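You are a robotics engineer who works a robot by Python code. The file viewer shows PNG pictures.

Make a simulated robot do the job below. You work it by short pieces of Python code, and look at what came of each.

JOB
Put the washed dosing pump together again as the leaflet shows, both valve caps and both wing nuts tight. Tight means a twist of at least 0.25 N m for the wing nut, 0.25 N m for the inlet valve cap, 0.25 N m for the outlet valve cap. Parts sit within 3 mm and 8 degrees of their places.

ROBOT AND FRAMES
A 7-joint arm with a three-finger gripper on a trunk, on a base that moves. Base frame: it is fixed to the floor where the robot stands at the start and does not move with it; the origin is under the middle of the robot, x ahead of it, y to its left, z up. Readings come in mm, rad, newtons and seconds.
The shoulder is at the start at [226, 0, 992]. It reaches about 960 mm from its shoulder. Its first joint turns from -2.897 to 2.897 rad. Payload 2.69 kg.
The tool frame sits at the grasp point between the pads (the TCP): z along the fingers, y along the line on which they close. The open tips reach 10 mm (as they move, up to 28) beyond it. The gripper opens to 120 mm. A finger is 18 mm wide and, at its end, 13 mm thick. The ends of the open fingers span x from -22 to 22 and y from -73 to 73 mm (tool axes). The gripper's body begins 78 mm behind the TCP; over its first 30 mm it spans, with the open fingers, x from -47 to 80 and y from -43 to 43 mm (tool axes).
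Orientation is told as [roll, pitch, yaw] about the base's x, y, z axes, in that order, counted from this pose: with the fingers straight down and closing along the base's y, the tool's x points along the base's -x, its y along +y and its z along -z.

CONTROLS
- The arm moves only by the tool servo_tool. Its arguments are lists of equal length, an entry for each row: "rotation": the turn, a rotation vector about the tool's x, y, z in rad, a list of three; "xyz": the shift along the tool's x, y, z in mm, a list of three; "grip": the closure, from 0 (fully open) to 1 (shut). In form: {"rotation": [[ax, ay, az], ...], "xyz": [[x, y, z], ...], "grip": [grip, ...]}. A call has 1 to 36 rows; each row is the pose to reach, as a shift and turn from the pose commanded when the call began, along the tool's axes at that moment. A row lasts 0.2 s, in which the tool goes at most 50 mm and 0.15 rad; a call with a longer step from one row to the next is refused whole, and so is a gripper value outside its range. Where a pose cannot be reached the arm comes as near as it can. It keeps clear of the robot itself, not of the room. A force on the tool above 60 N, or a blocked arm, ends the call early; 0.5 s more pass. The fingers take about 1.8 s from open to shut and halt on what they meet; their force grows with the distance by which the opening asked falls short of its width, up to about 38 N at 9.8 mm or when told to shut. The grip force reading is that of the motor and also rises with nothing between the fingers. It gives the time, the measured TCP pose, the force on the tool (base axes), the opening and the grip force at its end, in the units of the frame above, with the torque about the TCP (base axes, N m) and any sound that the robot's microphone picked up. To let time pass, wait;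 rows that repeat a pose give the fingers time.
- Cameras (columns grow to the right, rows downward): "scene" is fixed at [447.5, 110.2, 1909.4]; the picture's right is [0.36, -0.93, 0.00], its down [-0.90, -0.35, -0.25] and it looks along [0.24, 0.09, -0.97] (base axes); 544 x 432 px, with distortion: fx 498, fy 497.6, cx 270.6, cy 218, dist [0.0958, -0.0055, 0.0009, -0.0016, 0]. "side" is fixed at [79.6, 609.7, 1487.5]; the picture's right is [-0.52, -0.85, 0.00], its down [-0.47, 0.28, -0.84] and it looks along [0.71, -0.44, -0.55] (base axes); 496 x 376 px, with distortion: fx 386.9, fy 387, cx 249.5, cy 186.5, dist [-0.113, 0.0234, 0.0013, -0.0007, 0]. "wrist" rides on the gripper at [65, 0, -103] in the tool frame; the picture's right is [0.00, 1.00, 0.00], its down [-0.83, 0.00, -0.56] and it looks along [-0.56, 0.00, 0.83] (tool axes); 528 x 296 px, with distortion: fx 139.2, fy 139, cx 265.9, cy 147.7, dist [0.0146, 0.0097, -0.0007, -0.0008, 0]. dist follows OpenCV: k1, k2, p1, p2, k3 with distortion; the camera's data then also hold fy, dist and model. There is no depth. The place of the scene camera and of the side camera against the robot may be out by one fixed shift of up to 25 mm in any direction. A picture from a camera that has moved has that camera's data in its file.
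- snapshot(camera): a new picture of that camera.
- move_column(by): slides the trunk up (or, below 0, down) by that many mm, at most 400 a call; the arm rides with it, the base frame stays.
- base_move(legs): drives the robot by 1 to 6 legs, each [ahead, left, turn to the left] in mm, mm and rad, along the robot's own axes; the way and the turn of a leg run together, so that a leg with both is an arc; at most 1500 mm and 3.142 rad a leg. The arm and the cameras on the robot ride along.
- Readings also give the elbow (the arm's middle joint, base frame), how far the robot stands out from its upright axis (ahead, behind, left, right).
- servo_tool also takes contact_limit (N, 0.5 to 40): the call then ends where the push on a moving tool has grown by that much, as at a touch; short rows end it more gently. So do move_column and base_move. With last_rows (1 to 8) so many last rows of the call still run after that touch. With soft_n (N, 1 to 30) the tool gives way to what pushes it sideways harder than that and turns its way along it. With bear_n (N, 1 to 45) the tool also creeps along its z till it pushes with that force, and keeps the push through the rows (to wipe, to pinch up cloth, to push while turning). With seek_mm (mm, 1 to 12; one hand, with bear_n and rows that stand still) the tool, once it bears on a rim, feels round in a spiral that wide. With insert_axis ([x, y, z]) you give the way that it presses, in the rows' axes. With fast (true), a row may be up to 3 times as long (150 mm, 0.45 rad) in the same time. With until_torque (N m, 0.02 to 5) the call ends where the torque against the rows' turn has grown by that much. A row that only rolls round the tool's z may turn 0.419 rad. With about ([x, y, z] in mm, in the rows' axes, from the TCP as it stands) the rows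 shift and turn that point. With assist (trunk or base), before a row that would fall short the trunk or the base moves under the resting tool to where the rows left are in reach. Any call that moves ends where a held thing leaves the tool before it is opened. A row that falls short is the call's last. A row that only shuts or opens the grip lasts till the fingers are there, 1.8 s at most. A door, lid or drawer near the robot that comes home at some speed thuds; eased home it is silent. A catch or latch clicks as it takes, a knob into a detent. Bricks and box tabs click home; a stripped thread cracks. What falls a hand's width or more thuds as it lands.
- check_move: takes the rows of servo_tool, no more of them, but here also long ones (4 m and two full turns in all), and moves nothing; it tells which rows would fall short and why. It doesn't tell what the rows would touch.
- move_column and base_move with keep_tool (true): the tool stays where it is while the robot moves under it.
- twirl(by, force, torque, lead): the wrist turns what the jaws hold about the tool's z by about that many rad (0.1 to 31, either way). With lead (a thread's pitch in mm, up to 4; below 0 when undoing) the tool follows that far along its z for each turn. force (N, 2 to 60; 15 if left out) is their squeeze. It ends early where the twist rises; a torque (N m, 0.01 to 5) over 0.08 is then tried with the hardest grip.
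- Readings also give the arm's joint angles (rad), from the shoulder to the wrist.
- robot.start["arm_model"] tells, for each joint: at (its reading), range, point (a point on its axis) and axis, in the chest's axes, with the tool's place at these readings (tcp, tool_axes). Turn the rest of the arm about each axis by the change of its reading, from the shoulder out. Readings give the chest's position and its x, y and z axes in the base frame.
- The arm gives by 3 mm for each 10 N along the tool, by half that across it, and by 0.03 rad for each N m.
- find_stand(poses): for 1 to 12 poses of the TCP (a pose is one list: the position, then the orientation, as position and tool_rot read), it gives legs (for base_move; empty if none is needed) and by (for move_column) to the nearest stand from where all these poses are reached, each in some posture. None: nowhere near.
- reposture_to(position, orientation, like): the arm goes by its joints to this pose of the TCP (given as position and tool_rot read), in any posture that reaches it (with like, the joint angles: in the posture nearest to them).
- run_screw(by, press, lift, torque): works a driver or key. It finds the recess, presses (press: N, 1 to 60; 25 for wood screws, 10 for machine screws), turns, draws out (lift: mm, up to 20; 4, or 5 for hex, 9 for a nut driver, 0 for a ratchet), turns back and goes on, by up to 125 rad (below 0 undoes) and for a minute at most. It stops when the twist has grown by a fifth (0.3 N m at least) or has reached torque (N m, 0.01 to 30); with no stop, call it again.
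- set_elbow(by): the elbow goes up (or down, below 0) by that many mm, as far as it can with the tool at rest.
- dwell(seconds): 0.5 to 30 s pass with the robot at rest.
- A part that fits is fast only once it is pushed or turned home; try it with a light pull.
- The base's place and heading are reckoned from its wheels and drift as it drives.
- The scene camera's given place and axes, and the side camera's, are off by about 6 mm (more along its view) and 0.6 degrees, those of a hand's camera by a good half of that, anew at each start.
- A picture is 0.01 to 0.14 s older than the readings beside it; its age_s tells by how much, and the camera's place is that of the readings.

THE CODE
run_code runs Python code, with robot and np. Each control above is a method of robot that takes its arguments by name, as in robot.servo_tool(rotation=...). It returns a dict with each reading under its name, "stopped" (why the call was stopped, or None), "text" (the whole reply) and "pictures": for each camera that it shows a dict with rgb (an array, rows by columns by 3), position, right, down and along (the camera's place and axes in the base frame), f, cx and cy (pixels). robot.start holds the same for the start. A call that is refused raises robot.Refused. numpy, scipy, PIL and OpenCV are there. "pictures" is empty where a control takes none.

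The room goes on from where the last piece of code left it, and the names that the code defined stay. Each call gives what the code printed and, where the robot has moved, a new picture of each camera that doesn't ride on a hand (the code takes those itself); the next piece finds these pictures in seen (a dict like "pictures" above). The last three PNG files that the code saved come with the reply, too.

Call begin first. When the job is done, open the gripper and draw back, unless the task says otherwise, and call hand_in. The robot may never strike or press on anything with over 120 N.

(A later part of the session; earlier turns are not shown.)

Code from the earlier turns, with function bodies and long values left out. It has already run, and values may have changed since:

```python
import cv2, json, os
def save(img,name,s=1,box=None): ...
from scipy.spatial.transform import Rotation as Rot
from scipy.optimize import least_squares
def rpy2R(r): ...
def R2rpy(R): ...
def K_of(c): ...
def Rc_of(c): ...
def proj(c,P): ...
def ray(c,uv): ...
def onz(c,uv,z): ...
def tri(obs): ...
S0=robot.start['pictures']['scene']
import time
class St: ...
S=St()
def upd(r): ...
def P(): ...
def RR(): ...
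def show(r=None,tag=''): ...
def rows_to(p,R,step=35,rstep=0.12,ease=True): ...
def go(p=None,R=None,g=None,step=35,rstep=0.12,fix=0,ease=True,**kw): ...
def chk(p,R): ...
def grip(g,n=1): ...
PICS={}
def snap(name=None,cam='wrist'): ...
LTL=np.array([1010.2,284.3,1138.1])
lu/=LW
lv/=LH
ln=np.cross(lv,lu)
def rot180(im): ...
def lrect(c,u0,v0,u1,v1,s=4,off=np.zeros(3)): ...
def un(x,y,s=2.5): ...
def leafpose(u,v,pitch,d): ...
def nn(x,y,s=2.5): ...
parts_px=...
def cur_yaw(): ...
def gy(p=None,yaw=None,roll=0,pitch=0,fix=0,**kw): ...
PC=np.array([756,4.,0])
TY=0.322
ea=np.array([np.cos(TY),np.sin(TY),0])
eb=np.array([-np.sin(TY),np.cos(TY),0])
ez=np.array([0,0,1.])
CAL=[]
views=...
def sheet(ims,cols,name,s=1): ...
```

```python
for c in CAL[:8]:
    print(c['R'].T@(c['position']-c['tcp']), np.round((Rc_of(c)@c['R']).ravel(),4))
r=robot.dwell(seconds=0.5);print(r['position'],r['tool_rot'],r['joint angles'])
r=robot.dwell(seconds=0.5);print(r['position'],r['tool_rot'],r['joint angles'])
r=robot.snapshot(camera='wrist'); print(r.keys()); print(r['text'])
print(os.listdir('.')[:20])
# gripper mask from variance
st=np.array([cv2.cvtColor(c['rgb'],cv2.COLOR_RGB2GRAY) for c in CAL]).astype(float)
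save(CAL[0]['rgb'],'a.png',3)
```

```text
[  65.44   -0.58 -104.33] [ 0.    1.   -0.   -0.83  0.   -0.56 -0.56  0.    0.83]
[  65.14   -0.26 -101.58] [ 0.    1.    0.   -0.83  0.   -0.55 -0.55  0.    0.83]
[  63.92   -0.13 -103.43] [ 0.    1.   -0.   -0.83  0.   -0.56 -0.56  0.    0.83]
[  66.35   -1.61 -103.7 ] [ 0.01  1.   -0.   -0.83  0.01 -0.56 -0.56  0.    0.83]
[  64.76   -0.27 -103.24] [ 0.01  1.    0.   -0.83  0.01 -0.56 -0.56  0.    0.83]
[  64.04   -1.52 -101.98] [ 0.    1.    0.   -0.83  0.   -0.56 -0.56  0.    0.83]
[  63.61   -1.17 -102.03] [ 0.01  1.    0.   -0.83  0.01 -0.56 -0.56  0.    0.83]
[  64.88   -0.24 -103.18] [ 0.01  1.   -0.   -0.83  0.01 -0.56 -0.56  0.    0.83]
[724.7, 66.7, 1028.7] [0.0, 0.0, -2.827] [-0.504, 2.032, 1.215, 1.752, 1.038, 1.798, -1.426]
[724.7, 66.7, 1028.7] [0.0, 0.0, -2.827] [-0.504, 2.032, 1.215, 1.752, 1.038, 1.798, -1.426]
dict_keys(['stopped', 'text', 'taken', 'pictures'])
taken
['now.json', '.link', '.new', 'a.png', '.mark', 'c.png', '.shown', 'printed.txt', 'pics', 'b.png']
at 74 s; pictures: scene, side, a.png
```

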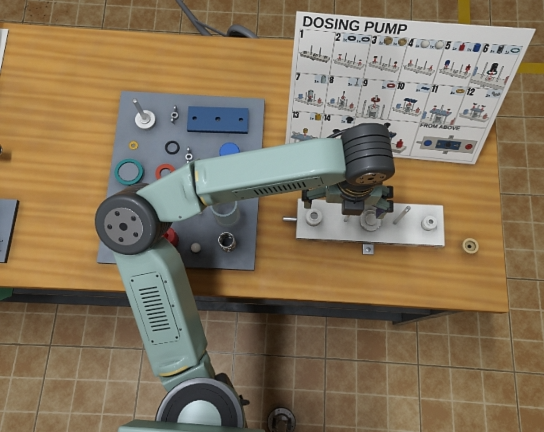

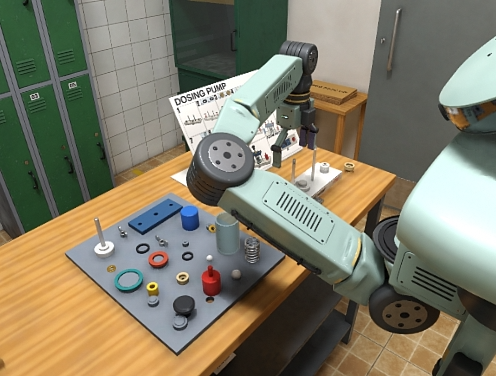

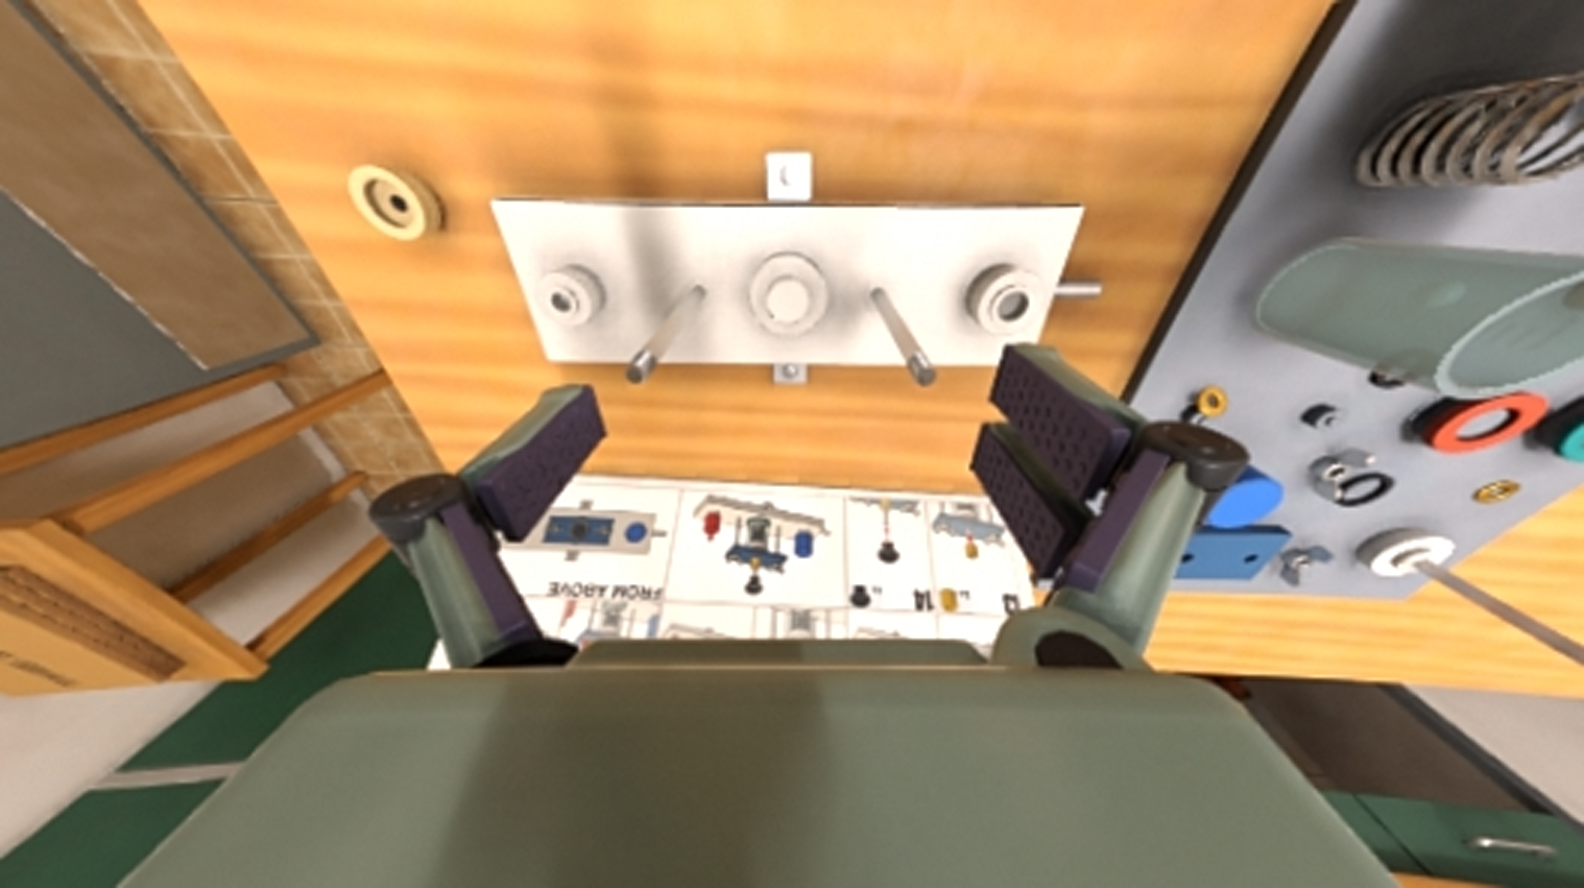

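```python
gy(PC+1060*ez,0.32)
MN=np.array([65,0,-103.])
a_=np.arctan2(0.5566,0.8308)
# nominal camera axes in tool frame
Ms=[Rc_of(c)@c['R'] for c in CAL]; Mm=np.mean(Ms,0); u,s,vt=np.linalg.svd(Mm); print(np.round(u@vt,4))
print(np.mean([c['R'].T@(c['position']-c['tcp']) for c in list(PICS.values())],0))
def camtool(c,ang=np.arctan2(0.5566,0.8308)):
    Mc=np.array([[0,1,0],[-np.cos(ang),0,-np.sin(ang)],[-np.sin(ang),0,np.cos(ang)]])
    R=Rc_of(c).T@Mc
    return c['position']-R@MN,R
for d in [(0,0,0),(5,0,0),(5,0,0),(0,5,0),(0,5,0),(0,0,5),(0,0,5),(-1,0,0),(-1,0,0),(-1,0,0),(0,-1,0),(0,-1,0),(0,-1,0),(0,0,-1),(0,0,-1),(0,0,-1)]:
    r=upd(robot.servo_tool(rotation=[[0,0,0]],xyz=[list(d)],grip=[0]))
    c=snap(); p,R=camtool(c)
    if d==(0,0,0): p0,Rr,q0=p,R,P()
    print(d,'read',Rr.T@(P()-q0),'cam',Rr.T@(p-p0),np.round(R2rpy(R),4),r['tool_rot'],r['time'])
```

```text
[[ 0.    1.    0.  ]
 [-0.83  0.   -0.56]
 [-0.56  0.    0.83]]
[  64.93   -0.48 -102.61]
(0, 0, 0) read [0. 0. 0.] cam [0. 0. 0.] [-0.01  0.    0.32] [-0.008, 0.0, 0.322] 82.5
(5, 0, 0) read [ 5.91 -0.02 -0.09] cam [5.71 0.08 0.06] [-0.01  0.    0.33] [-0.008, -0.002, 0.323] 83.0
(5, 0, 0) read [10.56  1.22 -0.59] cam [10.56  0.04 -0.3 ] [-0.01 -0.    0.33] [-0.008, -0.002, 0.322] 83.5
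(0, 5, 0) read [11.88  5.46 -1.42] cam [10.31  5.47 -0.05] [-0.   -0.    0.32] [-0.008, -0.002, 0.322] 84.1
(0, 5, 0) read [10.19 10.17 -0.64] cam [ 9.69 10.22  1.7 ] [-0.01  0.    0.33] [-0.008, 0.0, 0.323] 84.7
(0, 0, 5) read [10.15 10.93  4.95] cam [9.96 9.98 5.72] [-0.01  0.    0.33] [-0.008, 0.0, 0.323] 85.4
(0, 0, 5) read [ 9.29 10.67  9.15] cam [ 9.26 11.1  10.45] [-0.01  0.    0.33] [-0.006, -0.003, 0.322] 86.0
(-1, 0, 0) read [ 8.5  11.46  9.35] cam [ 8.91 10.96 10.49] [-0.01  0.    0.33] [-0.005, -0.001, 0.322] 86.4
(-1, 0, 0) read [7.34 9.27 8.66] cam [ 7.04  9.96 10.73] [-0.01  0.    0.33] [-0.005, -0.001, 0.322] 86.9
(-1, 0, 0) read [ 6.45  9.09 11.06] cam [ 7.    9.11 11.22] [-0.01  0.    0.32] [-0.004, 0.001, 0.321] 87.4
(0, -1, 0) read [7.3  9.05 8.96] cam [ 5.63  7.98 10.32] [-0.01  0.    0.32] [-0.007, 0.001, 0.32] 87.9
(0, -1, 0) read [6.93 7.34 9.17] cam [ 5.7   6.05 10.39] [-0.01  0.    0.33] [-0.007, 0.001, 0.32] 88.4
(0, -1, 0) read [6.8  7.4  9.17] cam [ 5.55  6.13 10.28] [-0.01 -0.    0.33] [-0.007, 0.001, 0.321] 88.7
(0, 0, -1) read [7.15 7.31 8.47] cam [6.22 5.86 9.55] [-0.01 -0.    0.33] [-0.005, 0.0, 0.321] 89.2
(0, 0, -1) read [7.25 7.34 8.47] cam [6.18 5.94 9.44] [-0.01 -0.    0.33] [-0.008, 0.0, 0.319] 89.5
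(0, 0, -1) read [8.32 6.95 6.07] cam [6.77 6.8  7.71] [-0.01  0.    0.33] [-0.008, 0.0, 0.319] 90.0
at 90 s; pictures: scene, side
```

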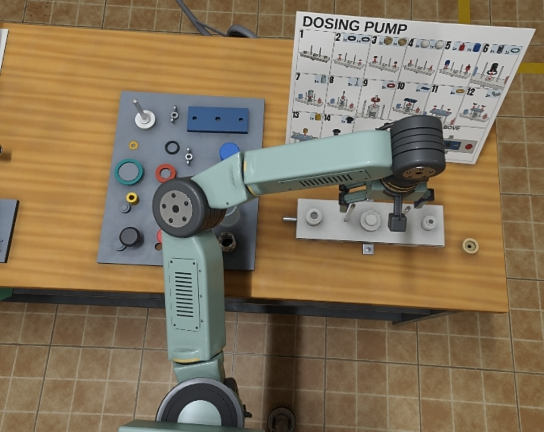

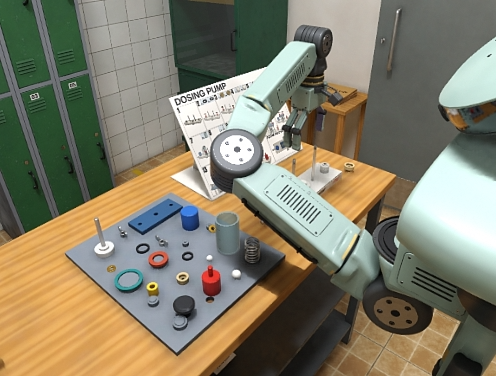

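```python
from scipy.ndimage import map_coordinates, gaussian_filter1d, gaussian_filter
np.set_printoptions(precision=3,suppress=True,linewidth=170)
m=np.zeros((888,1584),np.uint8)
for poly in [[(368,505),(400,478),(458,470),(545,388),(592,383),(608,432),(512,540),(540,635),(582,640),(582,680),(450,680),(400,550)],
             [(1003,343),(1055,345),(1142,420),(1215,425),(1250,455),(1200,500),(1150,680),(990,680),(990,650),(1035,585),(970,462),(982,425),(990,395)],
             [(115,888),(320,680),(380,668),(570,660),(590,638),(970,638),(1000,665),(1215,672),(1440,888)]]:
    cv2.fillPoly(m,[np.array(poly)],1)
GM=cv2.dilate(cv2.resize(m,(528,296),interpolation=cv2.INTER_NEAREST),np.ones((9,9),np.uint8))>0
ANG=np.arctan2(0.5566,0.8308)
MC0=np.array([[0,1,0],[-np.cos(ANG),0,-np.sin(ANG)],[-np.sin(ANG),0,np.cos(ANG)]])
W0=CAL[0]; WF=np.array([W0['f'],W0['fy']]); WC=np.array([W0['cx'],W0['cy']]); WD=np.array(W0['dist'])
def pj(q,F=None,C=None,D=None):
    F=WF if F is None else F; C=WC if C is None else C; D=WD if D is None else D
    z=np.maximum(q[:,2],1e-3); x=q[:,0]/z;y=q[:,1]/z;r2=x*x+y*y
    k=1+D[0]*r2+D[1]*r2*r2
    return np.c_[x*k+2*D[2]*x*y+D[3]*(r2+2*x*x), y*k+D[2]*(r2+2*y*y)+2*D[3]*x*y]*F+C
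def fuse(c):
    p,R=camtool(c)
    Rm=Rot.from_matrix([R,c['R']]).mean().as_matrix()
    return (p+c['tcp'])/2,Rm
mount=np.zeros(6)
def campose(p,R,mt):
    return p+R@(MN+mt[:3]), Rot.from_rotvec(mt[3:]).as_matrix()@MC0@R.T
def wproj(X,p,R,mt=None):
    mt=mount if mt is None else mt
    o,M=campose(p,R,mt); return pj((np.atleast_2d(X)-o)@M.T)
def samp(img,uv): return map_coordinates(img,[uv[...,1],uv[...,0]],order=3 if False else 1,mode='nearest')
def okpx(uv,mask=None,b=4):
    ok=(uv[:,0]>b)&(uv[:,0]<527-b)&(uv[:,1]>b)&(uv[:,1]<295-b)
    if mask is not None:
        i=np.clip(np.round(uv).astype(int),0,[527,295]); ok&=~mask[i[:,1],i[:,0]]
    return ok
def edges(img,uv,n,pol,w=2.5):
    t=np.arange(-w-1,w+1.001,0.125)
    pr=map_coordinates(img,[uv[:,1,None]+n[:,1,None]*t,uv[:,0,None]+n[:,0,None]*t],order=3,mode='nearest')
    d=gaussian_filter1d(pr,3,axis=1,order=1)*8
    d=np.abs(d) if pol==0 else d*pol
    sel=np.abs(t)<=w; d=d[:,sel]; t=t[sel]
    k=d.argmax(1); s=d.max(1); good=(k>0)&(k<len(t)-1); k=np.clip(k,1,len(t)-2); i=np.arange(len(k))
    a,b,c_=d[i,k-1],d[i,k],d[i,k+1]; off=0.5*(a-c_)/np.minimum(a-2*b+c_,-1e-9)
    return uv+n*(t[k]+np.clip(off,-1,1)*0.125)[:,None],s*good
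def rect_pts(th):
    cx,cy,z,yw,L,Wd=th; A=np.array([np.cos(yw),np.sin(yw),0]);B=np.array([-np.sin(yw),np.cos(yw),0]);c=np.array([cx,cy,z])
    sl=np.r_[np.linspace(-.47,-.06,14),np.linspace(.06,.47,14)]; sw=np.r_[np.linspace(-.42,-.12,6),np.linspace(.12,.42,6)]
    X=[];T=[];N=[]
    for sg in(-1,1):
        X+=[c+A*sg*Wd/2+B*L*s for s in sl];N+=[A*sg]*len(sl);T+=[B]*len(sl)
        X+=[c+B*sg*L/2+A*Wd*s for s in sw];N+=[B*sg]*len(sw);T+=[A]*len(sw)
    return np.array(X),np.array(T),np.array(N)
def imnorm(X,T,N,p,R,mt=None):
    uv=wproj(X,p,R,mt); t=wproj(X+T*0.2,p,R,mt)-uv; n=np.c_[-t[:,1],t[:,0]]; n/=np.linalg.norm(n,axis=1)[:,None]+1e-12
    sg=np.sign(((wproj(X+N*0.2,p,R,mt)-uv)*n).sum(1)); return uv,n*sg[:,None]
for c in CAL: c['p0'],c['R0']=fuse(c)
rect=np.array([756,4,877,0.322,306,87.])
def draw(c,uvs,s=3,box=None,col=(255,0,0),flip=False):
    img=c['rgb']; x0=y0=0
    if box is not None: x0,y0=box[:2]; img=img[box[1]:box[3],box[0]:box[2]]
    im=cv2.resize(img,None,fx=s,fy=s,interpolation=cv2.INTER_CUBIC)
    if not isinstance(uvs,list): uvs=[uvs]
    cols=[col,(0,255,0),(0,160,255),(255,0,255),(255,255,0),(0,255,255)]
    for j,uv in enumerate(uvs):
        for u in uv:
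            if np.all(np.abs(u)<3000): cv2.circle(im,(int(round(((u[0]-x0+.5)*s-.5)*4)),int(round(((u[1]-y0+.5)*s-.5)*4))),4,cols[j%6],-1,cv2.LINE_AA,2)
    return rot180(im) if flip else im
sheet([draw(c,wproj(rect_pts(rect)[0],c['p0'],c['R0']),2,(120,0,420,200)) for c in CAL[:12]],3,'a.png')
```

```text
at 90 s; pictures: a.png
```

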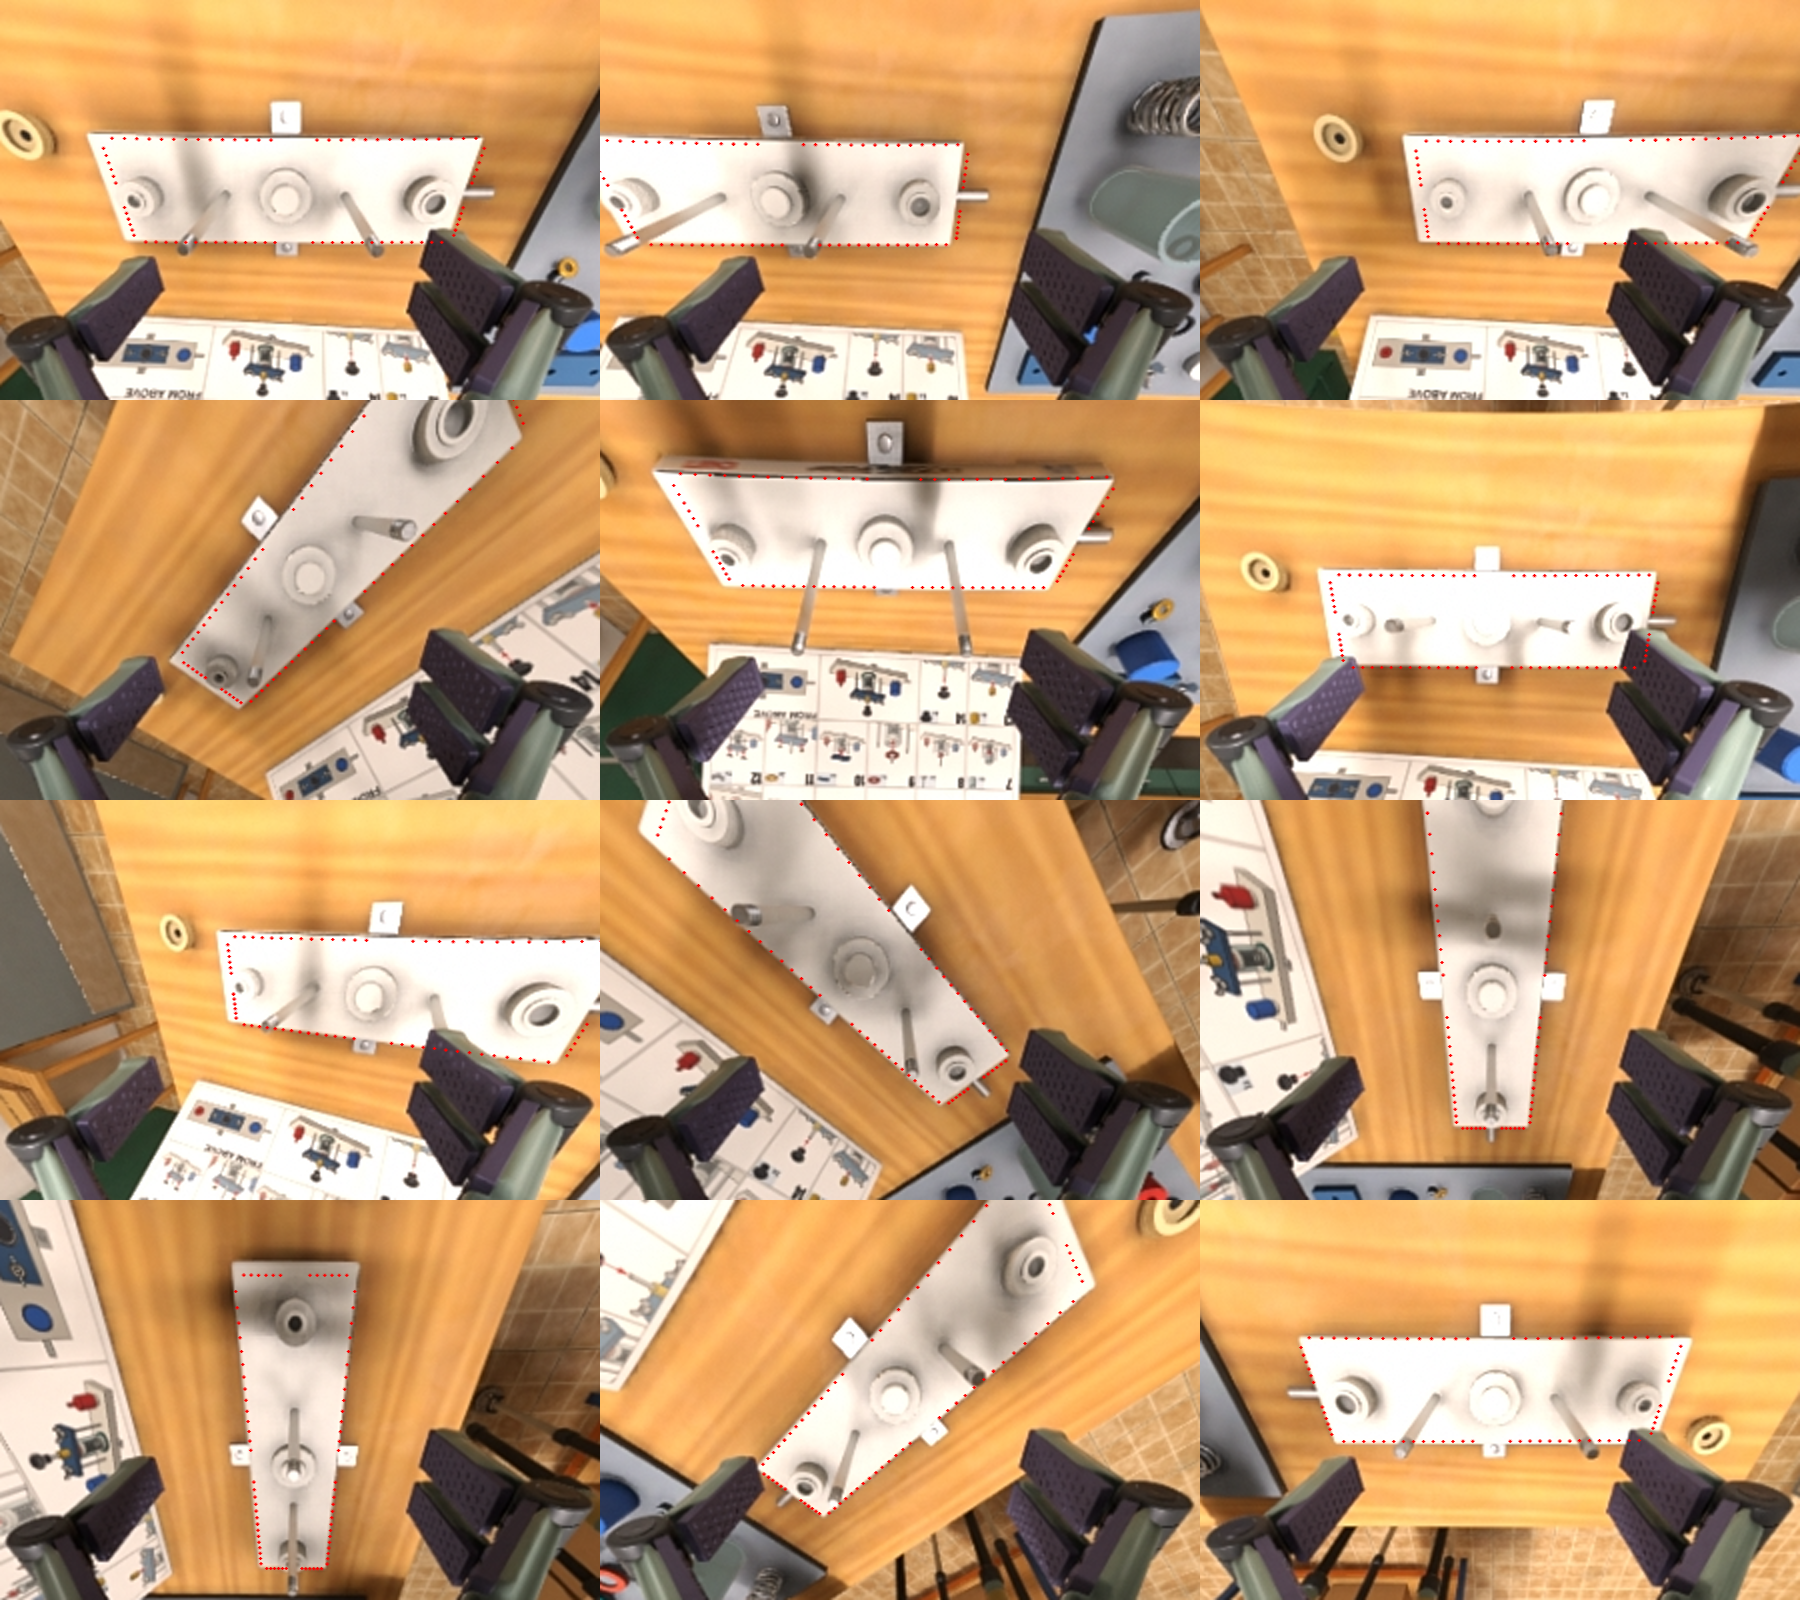

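```python
def chanB(c):
    if 'B' not in c: c['B']=c['rgb'][...,2].astype(float)
    return c['B']
def chanY(c):
    if 'Y' not in c: c['Y']=c['rgb'].astype(float)@np.array([.3,.59,.11])
    return c['Y']
def rect_meas(c,p,R,w,mask=GM,th=None,mt=None):
    X,T,N=rect_pts(rect if th is None else th); uv,n=imnorm(X,T,N,p,R,mt)
    m_,s=edges(chanB(c),uv,n,-1,w)
    o,_=campose(p,R,mount if mt is None else mt)
    side_vis=((o-X)*N).sum(1)>-3
    ok=okpx(uv,mask)&(s>18)&~side_vis
    return np.where(ok)[0],m_[ok],n[ok]
nV=len(CAL); dv=np.zeros((nV,6))
def vpose(c,d): return c['p0']+d[:3],Rot.from_rotvec(d[3:]).as_matrix()@c['R0']
rect=np.array([757,2,877,0.322,310,89.]); mount=np.zeros(6)
def solve(feat=None,w=4):
    global rect,mount,dv,FP
    ms=[rect_meas(c,*vpose(c,dv[i]),w) for i,c in enumerate(CAL)]
    nf=0 if feat is None else len(FP)
    def f(x):
        th=x[:6];mt=x[6:12];d=x[12:12+6*nV].reshape(nV,6); X=rect_pts(th)[0]; o=[]
        if nf:
            pl=x[12+6*nV:12+6*nV+3]; q=x[15+6*nV:].reshape(-1,2)
            XF=LTL+q[:,:1]*lu+q[:,1:]*lv+(pl[0]+pl[1]*(q[:,:1]-200)/200+pl[2]*(q[:,1:]-150)/150)*ln
        for i,c in enumerate(CAL):
            p,R=vpose(c,d[i]); k,m_,n=ms[i]
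            o.append(((wproj(X[k],p,R,mt)-m_)*n).sum(1)/0.3)
            if nf and len(feat[i][0]): o.append((wproj(XF[feat[i][0]],p,R,mt)-feat[i][1]).ravel()/0.35)
        return np.concatenate(o+[(d[:,:3]/0.45).ravel(),(d[:,3:]/0.0013).ravel(),mt[:3]/3,mt[3:]/0.006])
    x0=np.r_[rect,mount,dv.ravel()]
    if nf: x0=np.r_[x0,LPL,FP.ravel()]
    s=least_squares(f,x0,loss='soft_l1',x_scale='jac',max_nfev=25)
    rect=s.x[:6];mount=s.x[6:12];dv=s.x[12:12+6*nV].reshape(nV,6)
    if nf: LPL[:]=s.x[12+6*nV:15+6*nV]; FP=s.x[15+6*nV:].reshape(-1,2)
    cov=np.linalg.pinv(s.jac.T@s.jac)
    print('rect',rect,'mount',mount[:3],mount[3:]*1000,'med',np.median(np.abs(s.fun)),len(s.fun)); print('  sd',np.sqrt(np.diag(cov))[:12])
t0=time.time()
solve(w=6);solve(w=3);solve(w=1.5); print(time.time()-t0)
print(np.c_[dv[:,:3],dv[:,3:]*1000])
```

```text
rect [756.489  -0.937 882.512   0.314 309.289  87.983] mount [-0.213  3.052 -2.882] [1.255 3.377 0.912] med 0.24010198802258267 741
  sd [0.185 0.209 1.034 0.003 1.074 0.333 0.536 0.529 1.051 0.002 0.002 0.002]
rect [756.5    -0.927 882.594   0.314 309.241  87.93 ] mount [-0.196  2.93  -2.883] [1.315 2.885 1.092] med 0.24206378379742627 758
  sd [0.189 0.209 1.041 0.003 1.069 0.323 0.526 0.514 1.056 0.002 0.002 0.002]
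rect [756.491  -0.936 882.483   0.315 309.326  88.018] mount [-0.197  3.034 -2.866] [1.262 3.087 1.37 ] med 0.2404087230309548 733
  sd [0.187 0.209 1.042 0.003 1.066 0.331 0.532 0.524 1.056 0.002 0.002 0.002]
4.717592716217041
[[-0.552 -0.104  0.476 -0.262  0.45   0.285]
 [ 0.174  0.092 -0.019  0.193 -0.246  0.372]
 [ 0.238  0.292  0.638  0.573 -0.002  0.207]
 [-0.118  0.052 -0.313  0.002  0.149  0.343]
 [-0.097 -0.378  0.523 -0.155  0.33  -0.655]
 [ 0.182 -0.017 -0.804  0.192 -0.283 -0.601]
 [ 0.514 -0.137 -0.401 -0.24  -0.934  0.273]
 [ 0.024 -0.2    0.364 -0.39  -0.158 -0.106]
 [-1.016  0.1   -0.056  0.912  0.778 -0.776]
 [-0.202 -0.117  0.232 -0.383  0.058  0.071]
 [-0.107 -0.259 -0.186 -0.383  0.075  0.275]
 [ 0.32   0.88  -0.254  0.239 -0.474 -1.348]
 [ 0.096  0.19  -0.111  0.787 -0.012  2.216]]
at 90 s; pictures: none, as the robot has not moved
```

```python
LPL=np.zeros(3)
def LX(q): 
    q=np.atleast_2d(q); return LTL+q[:,:1]*lu+q[:,1:]*lv+(LPL[0]+LPL[1]*(q[:,:1]-200)/200+LPL[2]*(q[:,1:]-150)/150)*ln
def lrect2(c,p,R):
    uu,vv=np.meshgrid(np.arange(0,430,1.),np.arange(0,320,1.))
    X=LX(np.c_[uu.ravel(),vv.ravel()]); o,M=campose(p,R,mount); q=(X-o)@M.T
    uv=pj(q); ok=okpx(uv,GM,2)&(q[:,2]>20)&(np.abs(q[:,0]/q[:,2])<2)&(np.abs(q[:,1]/q[:,2])<1.2)&((o-LTL)@ln/np.linalg.norm(X-o,axis=1)>0.3)
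    uv=uv.reshape(320,430,2).astype(np.float32)
    im=cv2.remap(chanY(c).astype(np.float32),uv[...,0],uv[...,1],cv2.INTER_CUBIC)
    return im,ok.reshape(320,430)
refs=[]
for k in ['lt0','lt1','lt2','lm0','lm1','lm2','lb0','lb1','lb2']:
    c=PICS[k]; p,R=fuse(c); im,ok=lrect2(c,p,R); refs.append((gaussian_filter(im,1.1),ok))
cent={'lt0':(125,90),'lt1':(260,90),'lt2':(365,90),'lm0':(345,175),'lm1':(215,175),'lm2':(95,175),'lb0':(85,255),'lb1':(215,255),'lb2':(345,255)}
H=11; FP=[];TP=[]
for (im,ok),cc in zip(refs,cent.values()):
    mk=cv2.erode(ok.astype(np.uint8),np.ones((2*H+3,2*H+3),np.uint8)); mm=np.zeros_like(mk); mm[max(cc[1]-42,45):min(cc[1]+42,290),max(cc[0]-65,28):min(cc[0]+65,405)]=1
    for q in cv2.goodFeaturesToTrack(im,9,0.1,16,mask=mk*mm,blockSize=9).reshape(-1,2).astype(int):
        FP.append(q);TP.append(im[q[1]-H:q[1]+H+1,q[0]-H:q[0]+H+1])
FP=np.array(FP,float); print(len(FP))
def leafmatch(c,p,R,Wn=7,thr=0.85):
    im,ok=lrect2(c,p,R); ids=[];uv=[]
    for j,(q,t) in enumerate(zip(np.round(FP).astype(int),TP)):
        y0,y1,x0,x1=q[1]-H-Wn,q[1]+H+Wn+1,q[0]-H-Wn,q[0]+H+Wn+1
        if y0<0 or x0<0 or y1>320 or x1>430 or not ok[q[1]-H:q[1]+H,q[0]-H:q[0]+H].all(): continue
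        s=cv2.matchTemplate(im[y0:y1,x0:x1],t,cv2.TM_CCOEFF_NORMED); a,b=np.unravel_index(s.argmax(),s.shape)
        if s[a,b]<thr or a in(0,2*Wn) or b in (0,2*Wn): continue
        da=0.5*(s[a-1,b]-s[a+1,b])/(s[a-1,b]-2*s[a,b]+s[a+1,b]); db=0.5*(s[a,b-1]-s[a,b+1])/(s[a,b-1]-2*s[a,b]+s[a,b+1])
        ids.append(j); uv.append(wproj(LX(q+[b-Wn+db,a-Wn+da]),p,R)[0])
    return np.array(ids,int),np.array(uv).reshape(-1,2)
feat=[leafmatch(c,*vpose(c,dv[i])) for i,c in enumerate(CAL)]
cnt=np.bincount(np.concatenate([f[0] for f in feat]),minlength=len(FP)); keep=np.where(cnt>=3)[0]
FP=FP[keep];TP=[TP[k] for k in keep]; print(len(FP))
t0=time.time()
for it in range(2):
    feat=[leafmatch(c,*vpose(c,dv[i]),Wn=7 if it==0 else 4) for i,c in enumerate(CAL)]; print([len(f[0]) for f in feat])
    solve(feat,1.5); print(time.time()-t0,LPL)
print(np.c_[dv[:,:3],dv[:,3:]*1000])
```

```text
code19:32: RuntimeWarning: invalid value encountered in cast
  i=np.clip(np.round(uv).astype(int),0,[527,295]); ok&=~mask[i[:,1],i[:,0]]
80
0
[0, 0, 0, 0, 0, 0, 0, 0, 0, 0, 0, 0, 0]
rect [756.507  -0.927 882.551   0.315 309.279  87.942] mount [-0.193  2.908 -2.879] [1.276 2.762 1.244] med 0.2444651169133257 755
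  sd [0.188 0.209 1.046 0.003 1.072 0.324 0.524 0.515 1.06  0.002 0.002 0.002]
1.3657522201538086 [0. 0. 0.]
[0, 0, 0, 0, 0, 0, 0, 0, 0, 0, 0, 0, 0]
rect [756.491  -0.936 882.482   0.315 309.326  88.018] mount [-0.197  3.034 -2.865] [1.264 3.086 1.373] med 0.24192790294160826 733
  sd [0.187 0.209 1.042 0.003 1.066 0.331 0.532 0.524 1.056 0.002 0.002 0.002]
3.0339162349700928 [0. 0. 0.]
[[-0.553 -0.105  0.478 -0.263  0.449  0.283]
 [ 0.174  0.092 -0.02   0.194 -0.246  0.373]
 [ 0.238  0.292  0.636  0.573 -0.004  0.208]
 [-0.118  0.052 -0.313  0.002  0.149  0.343]
 [-0.097 -0.378  0.523 -0.155  0.33  -0.655]
 [ 0.182 -0.017 -0.804  0.192 -0.284 -0.6  ]
 [ 0.514 -0.138 -0.4   -0.24  -0.933  0.271]
 [ 0.024 -0.2    0.365 -0.39  -0.158 -0.105]
 [-1.016  0.1   -0.056  0.912  0.777 -0.776]
 [-0.202 -0.116  0.231 -0.383  0.058  0.072]
 [-0.107 -0.259 -0.186 -0.383  0.075  0.275]
 [ 0.32   0.88  -0.254  0.239 -0.474 -1.348]
 [ 0.096  0.19  -0.112  0.787 -0.011  2.217]]
at 90 s; pictures: none, as the robot has not moved
```

```python
ims=[]
for i in (0,3,4,7):
    im,ok=lrect2(CAL[i],*vpose(CAL[i],dv[i])); ims.append(np.dstack([np.clip(im*(0.5+0.5*ok),0,255).astype(np.uint8)]*3))
for i in (3,7):
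    im,ok=refs[i]; ims.append(np.dstack([np.clip(im*(0.5+0.5*ok),0,255).astype(np.uint8)]*3))
sheet(ims,3,'a.png')
```

```text
at 90 s; pictures: a.png
```

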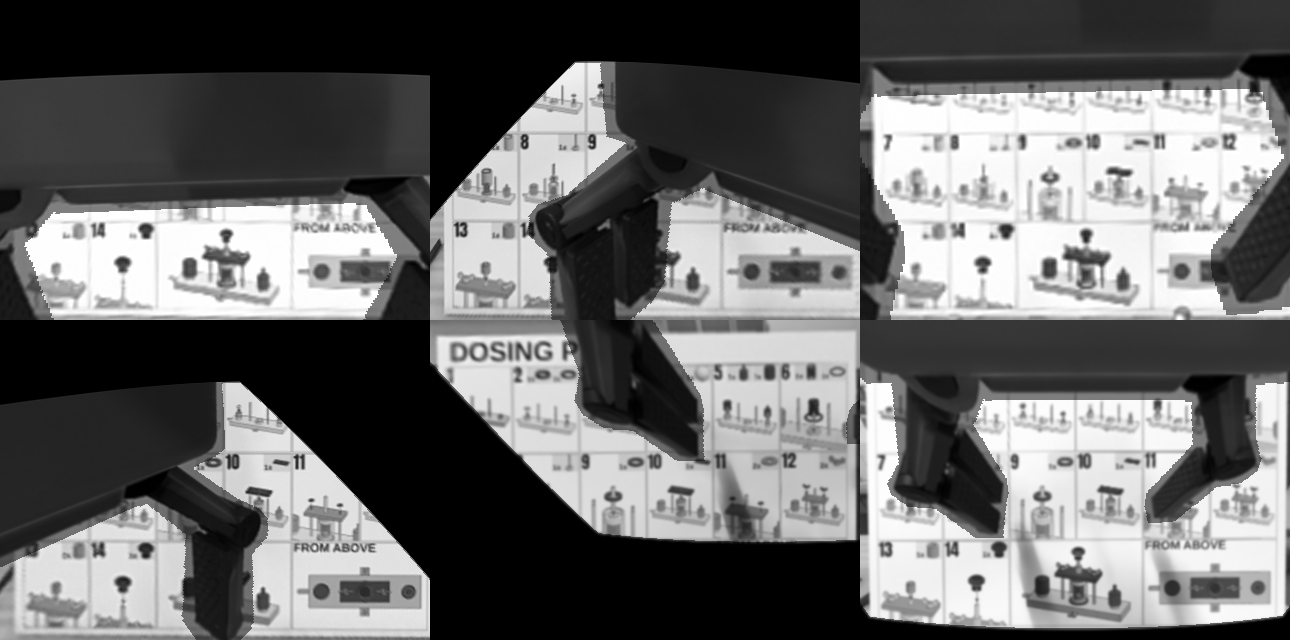

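```python
import warnings; warnings.filterwarnings('ignore')
FP=[];TP=[]
for (im,ok),cc in zip(refs,cent.values()):
    mk=cv2.erode(ok.astype(np.uint8),np.ones((2*H+3,2*H+3),np.uint8)); mm=np.zeros_like(mk); mm[max(cc[1]-42,45):min(cc[1]+42,290),max(cc[0]-65,28):min(cc[0]+65,400)]=1
    for q in cv2.goodFeaturesToTrack(im,10,0.1,16,mask=mk*mm,blockSize=9).reshape(-1,2).astype(int):
        FP.append(q+[8,1]);TP.append(im[q[1]-H:q[1]+H+1,q[0]-H:q[0]+H+1])
FP=np.array(FP,float)
feat=[leafmatch(c,*vpose(c,dv[i]),Wn=7,thr=0.85) for i,c in enumerate(CAL)]
cnt=np.bincount(np.concatenate([f[0] for f in feat]),minlength=len(FP)); keep=np.where(cnt>=3)[0]
FP=FP[keep];TP=[TP[k] for k in keep]; print(len(FP))
t0=time.time()
for it in range(2):
    feat=[leafmatch(c,*vpose(c,dv[i]),Wn=7 if it==0 else 4) for i,c in enumerate(CAL)]; print([len(f[0]) for f in feat])
    solve(feat,1.5); print(time.time()-t0,LPL)
print(np.c_[dv[:,:3],dv[:,3:]*1000])
```

```text
36
[23, 17, 18, 15, 30, 9, 22, 19, 15, 18, 5, 0, 0]
rect [756.467  -0.916 882.745   0.314 309.35   87.97 ] mount [-0.175  3.33  -3.163] [1.183 3.982 1.455] med 0.20825539292871678 1137
  sd [0.188 0.206 0.99  0.003 1.049 0.316 0.363 0.341 1.021 0.001 0.002 0.002]
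5.1807191371917725 [ 2.513  3.808 -1.587]
[23, 17, 18, 15, 30, 10, 22, 18, 15, 17, 6, 0, 0]
rect [756.465  -0.915 882.732   0.314 309.318  87.966] mount [-0.15   3.337 -3.118] [1.301 4.034 1.371] med 0.20273270202750418 1136
  sd [0.188 0.206 0.988 0.003 1.048 0.316 0.362 0.341 1.018 0.001 0.002 0.002]
7.747493028640747 [ 2.379  3.761 -1.404]
[[-0.563 -0.053  0.461 -0.172  0.363  0.668]
 [ 0.165  0.092 -0.085  0.497 -0.496  0.535]
 [ 0.278  0.3    0.595  0.81   0.603  0.766]
 [-0.089 -0.032 -0.311 -0.102  1.081  0.157]
 [-0.111 -0.357  0.563  0.005 -0.346 -0.287]
 [ 0.139 -0.004 -0.892  0.153 -0.147 -0.847]
 [ 0.349 -0.128 -0.322 -0.282 -1.916  0.425]
 [ 0.15  -0.143  0.23  -0.496  0.668 -0.205]
 [-0.823 -0.04  -0.159  1.4    1.683 -1.116]
 [-0.367 -0.065  0.51  -0.246 -1.045  0.044]
 [-0.065 -0.268 -0.167 -0.09   0.008 -0.281]
 [ 0.29   0.899 -0.264  0.215 -0.458 -1.54 ]
 [ 0.108  0.25  -0.037  0.736 -0.06   2.045]]
at 90 s; pictures: none, as the robot has not moved
```

```python
def loc(c,mask=None,verbose=False):
    mask=GM if mask is None else mask
    c['p0'],c['R0']=fuse(c); d=np.zeros(6)
    for w in (3,1.5):
        k,m_,n=rect_meas(c,*vpose(c,d),w,mask); X=rect_pts(rect)[0][k]
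        f=lambda d: np.r_[((wproj(X,*vpose(c,d))-m_)*n).sum(1)/0.35,d[:3]/0.45,d[3:]/0.0011]
        s=least_squares(f,d,loss='soft_l1',x_scale=[1,1,1,.002,.002,.002]); d=s.x
    c['p'],c['Rr']=vpose(c,d)
    if verbose: print('loc n',len(k),'d',d[:3],d[3:]*1000,'sd',np.sqrt(np.diag(np.linalg.inv(s.jac.T@s.jac)))[:3])
    return c['p'],c['Rr']
gy(PC+1025*ez,0.314)
acc=np.zeros(3)
for j,d in enumerate([(0,0,0),(5,0,0),(5,0,0),(-1,0,0),(-1,0,0),(-1,0,0),(-1,0,0),(0,5,0),(0,5,0),(0,-1,0),(0,-1,0),(0,-1,0),(0,-1,0),(0,0,-10),(0,0,1),(0,0,1),(0,0,1),(0,0,0),(-6,-6,7),(0,0,0)]):
    r=upd(robot.servo_tool(rotation=[[0,0,0]]*2,xyz=[list(d)]*2,grip=[0]*2)); acc+=d
    c=snap(); p,R=loc(c,verbose=(j==0))
    if j==0: p0,Rr=p,R
    print(d,'err vis',Rr.T@(p-p0)-acc,'fused',Rr.T@(c['p0']-p0)-acc,'rot',R2rpy(R)*1000)
```

```text
loc n 45 d [0.261 0.268 0.164] [ 0.492 -0.216 -0.466] sd [0.238 0.274 0.201]
(0, 0, 0) err vis [0. 0. 0.] fused [ 0.331 -0.174  0.164] rot [  1.437  -0.532 313.053]
(5, 0, 0) err vis [-0.693 -0.25  -0.902] fused [-0.338  0.219 -0.63 ] rot [  1.339  -1.316 314.121]
(5, 0, 0) err vis [-1.299 -0.43  -0.782] fused [-1.442 -0.443 -0.706] rot [  1.824  -0.559 314.15 ]
(-1, 0, 0) err vis [-0.687 -0.439 -0.861] fused [-0.698 -0.262 -0.578] rot [  1.336   0.737 313.689]
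(-1, 0, 0) err vis [-0.353 -0.393  0.041] fused [-0.589 -0.489  0.099] rot [  1.333  -0.11  313.452]
(-1, 0, 0) err vis [-0.286 -0.262 -0.301] fused [-0.094 -0.43  -0.35 ] rot [  1.33   -0.524 313.077]
(-1, 0, 0) err vis [-0.019 -0.557 -0.281] fused [ 0.462 -1.314 -0.057] rot [  2.523  -0.002 313.54 ]
(0, 5, 0) err vis [-0.055 -1.096 -0.231] fused [-0.36  -1.136 -0.127] rot [  1.991   0.161 313.995]
(0, 5, 0) err vis [-0.669 -1.093 -1.249] fused [-0.129 -0.892 -1.792] rot [  1.958   0.07  313.555]
(0, -1, 0) err vis [-0.522 -1.024 -0.894] fused [-0.81  -0.957 -0.988] rot [  1.572  -0.021 313.529]
(0, -1, 0) err vis [-0.595 -0.088 -1.033] fused [-0.794  0.107 -1.048] rot [  1.357  -0.249 313.66 ]
(0, -1, 0) err vis [-0.811 -0.328  0.067] fused [-0.969  0.128  0.904] rot [  2.102   0.542 313.566]
(0, -1, 0) err vis [-0.686 -0.369  0.046] fused [-0.562 -0.775 -0.77 ] rot [  2.023  -0.064 313.138]
(0, 0, -10) err vis [ 0.053 -0.618  0.051] fused [-0.408 -0.784 -0.17 ] rot [  1.507   0.301 312.931]
(0, 0, 1) err vis [-0.103 -0.621 -0.702] fused [-0.593 -0.894 -0.926] rot [  1.657   0.175 312.884]
(0, 0, 1) err vis [ 0.765 -0.677 -0.443] fused [ 0.853 -0.792 -0.053] rot [  1.859   0.129 313.693]
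(0, 0, 1) err vis [-0.016 -0.646 -0.779] fused [-0.881 -0.433 -0.621] rot [  1.8     1.242 313.321]
(0, 0, 0) err vis [-0.062 -0.662 -0.485] fused [-0.878 -0.436 -0.669] rot [  1.778   1.249 313.363]
(-6, -6, 7) err vis [ 0.856 -1.29  -1.433] fused [ 0.673 -0.58  -1.568] rot [  2.989   2.197 311.553]
(0, 0, 0) err vis [ 0.448 -0.597 -1.647] fused [ 0.494 -0.464 -1.321] rot [  1.606   0.734 313.055]
at 102 s; pictures: scene, side
```

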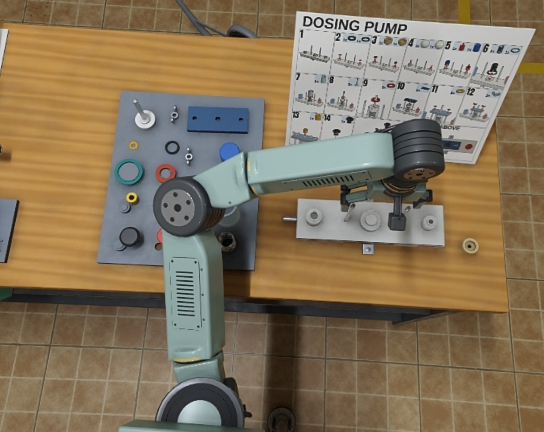

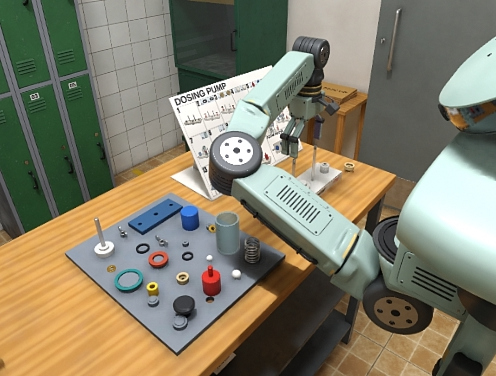

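```python
TY=rect[3]; PC=np.array([rect[0],rect[1],0]); ea=np.array([np.cos(TY),np.sin(TY),0]); eb=np.array([-np.sin(TY),np.cos(TY),0])
def W(a,b,z): return PC+a*ea+b*eb+z*ez
def AB(p): p=np.array(p); return np.array([(p-PC)@ea,(p-PC)@eb,p[2]])
def resync():
    c=snap(); S.C,S.CR=fuse(c); S.v=0.35; S.vr=4e-6
def kf(p,R,mv=0.5,mr=5e-6):
    k=S.v/(S.v+mv); S.C=S.C+k*(p-S.C); S.v*=1-k
    k=S.vr/(S.vr+mr); S.CR=Rot.from_rotvec(k*Rot.from_matrix(R@S.CR.T).as_rotvec()).as_matrix()@S.CR; S.vr*=1-k
def rows_to(p,R,step=35,rstep=0.12,ease=True):
    d=S.CR.T@(np.array(p,float)-S.C); rv=Rot.from_matrix(S.CR.T@R).as_rotvec()
    n=int(max(1,np.ceil(np.linalg.norm(d)/step),np.ceil(np.linalg.norm(rv)/rstep)))
    if ease and n>=2:
        m=int(np.ceil(n*1.35))+1
        s=np.linspace(0,1,m+1)[1:]; s=0.55*(0.5-0.5*np.cos(np.pi*s))+0.45*s
    else: s=np.linspace(0,1,n+1)[1:]
    return [list(map(float,d*t)) for t in s],[list(map(float,rv*t)) for t in s]
def Fz(): return S.r['wrist_force'][2]
def Fn(): return np.linalg.norm(S.r['wrist_force'])
def send(xyz,rot,gr=None,filt=True,**kw):
    r=upd(robot.servo_tool(rotation=rot,xyz=xyz,grip=gr or [S.g]*len(xyz),**kw))
    if r['stopped'] or any(k in kw for k in('bear_n','soft_n','seek_mm')): resync(); return r
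    d=S.CR@np.array(xyz[-1]); S.C=S.C+d; S.CR=S.CR@Rot.from_rotvec(rot[-1]).as_matrix()
    S.v+=0.01+(0.0015*np.linalg.norm(d))**2; S.vr+=1e-7+(0.002*np.linalg.norm(rot[-1]))**2+(5e-6*np.linalg.norm(d))**2
    if np.linalg.norm(P()-S.C)>4 and Fn()<4: print('WARN off',P()-S.C); show(); resync()
    elif filt and Fn()<2.0 and (np.linalg.norm(d)>0.8 or np.linalg.norm(rot[-1])>0.01): kf(P(),RR())
    return r
def go(p=None,R=None,g=None,step=35,rstep=0.12,fix=0,ease=True,hold=0,**kw):
    if p is None: p=S.C
    p=np.array(p,float)
    if R is None: R=S.CR
    R=np.array(R,float)
    if R.shape==(3,): R=rpy2R(R)
    if g is not None: S.g=float(g)
    while True:
        xyz,rot=rows_to(p,R,step,rstep,ease); xyz+=[xyz[-1]]*hold; rot+=[rot[-1]]*hold
        r=send(xyz[:36],rot[:36],**kw)
        if r['stopped']: print('STOP:',r['stopped']); return r
        if len(xyz)<=36: break
    for i in range(fix):
        xyz,rot=rows_to(p,R,step,rstep,False); r=send(xyz,rot,**kw)
        if r['stopped']: print('STOP:',r['stopped']); return r
    return r
resync()
gy(W(-115,0,1025),TY); gy(W(-115,0,920),TY,fix=1); show()
GP={}
for g in [0,0.3,0.45,0.55,0.65,0.7,0.75,0.8,0.85,0.9,0.95,1.0]:
    r=grip(g); GP[g]=snap(); print(g,r['gripper_width'],r['gripper_force'],r['time'])
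sheet([GP[g]['rgb'][70:230,170:360] for g in (0.3,0.55,0.7,0.8,0.9,1.0)],3,'a.png',3)
```

```text
t 105.6 p [646.0, -37.0, 918.6] rot [0.002, -0.004, 0.313] F [0.4, 0.2, 0.6] T [-0.05, 0.0, -0.01] w 119.9 gf 0.1 stop None
   | joints allow a turn about the tool's z of: [1.745, -4.363]
0 119.9 0.1 105.9
0.3 83.8 0.1 106.9
0.45 65.9 0.1 107.7
0.55 54.0 0.0 108.5
0.65 41.4 0.1 109.2
0.7 36.1 0.1 109.7
0.75 30.2 0.2 110.3
0.8 23.8 0.0 110.9
0.85 17.8 0.0 111.5
0.9 11.9 0.1 112.1
0.95 5.8 0.0 112.7
1.0 0.0 18.3 113.3
at 113 s; pictures: scene, side, a.png
```

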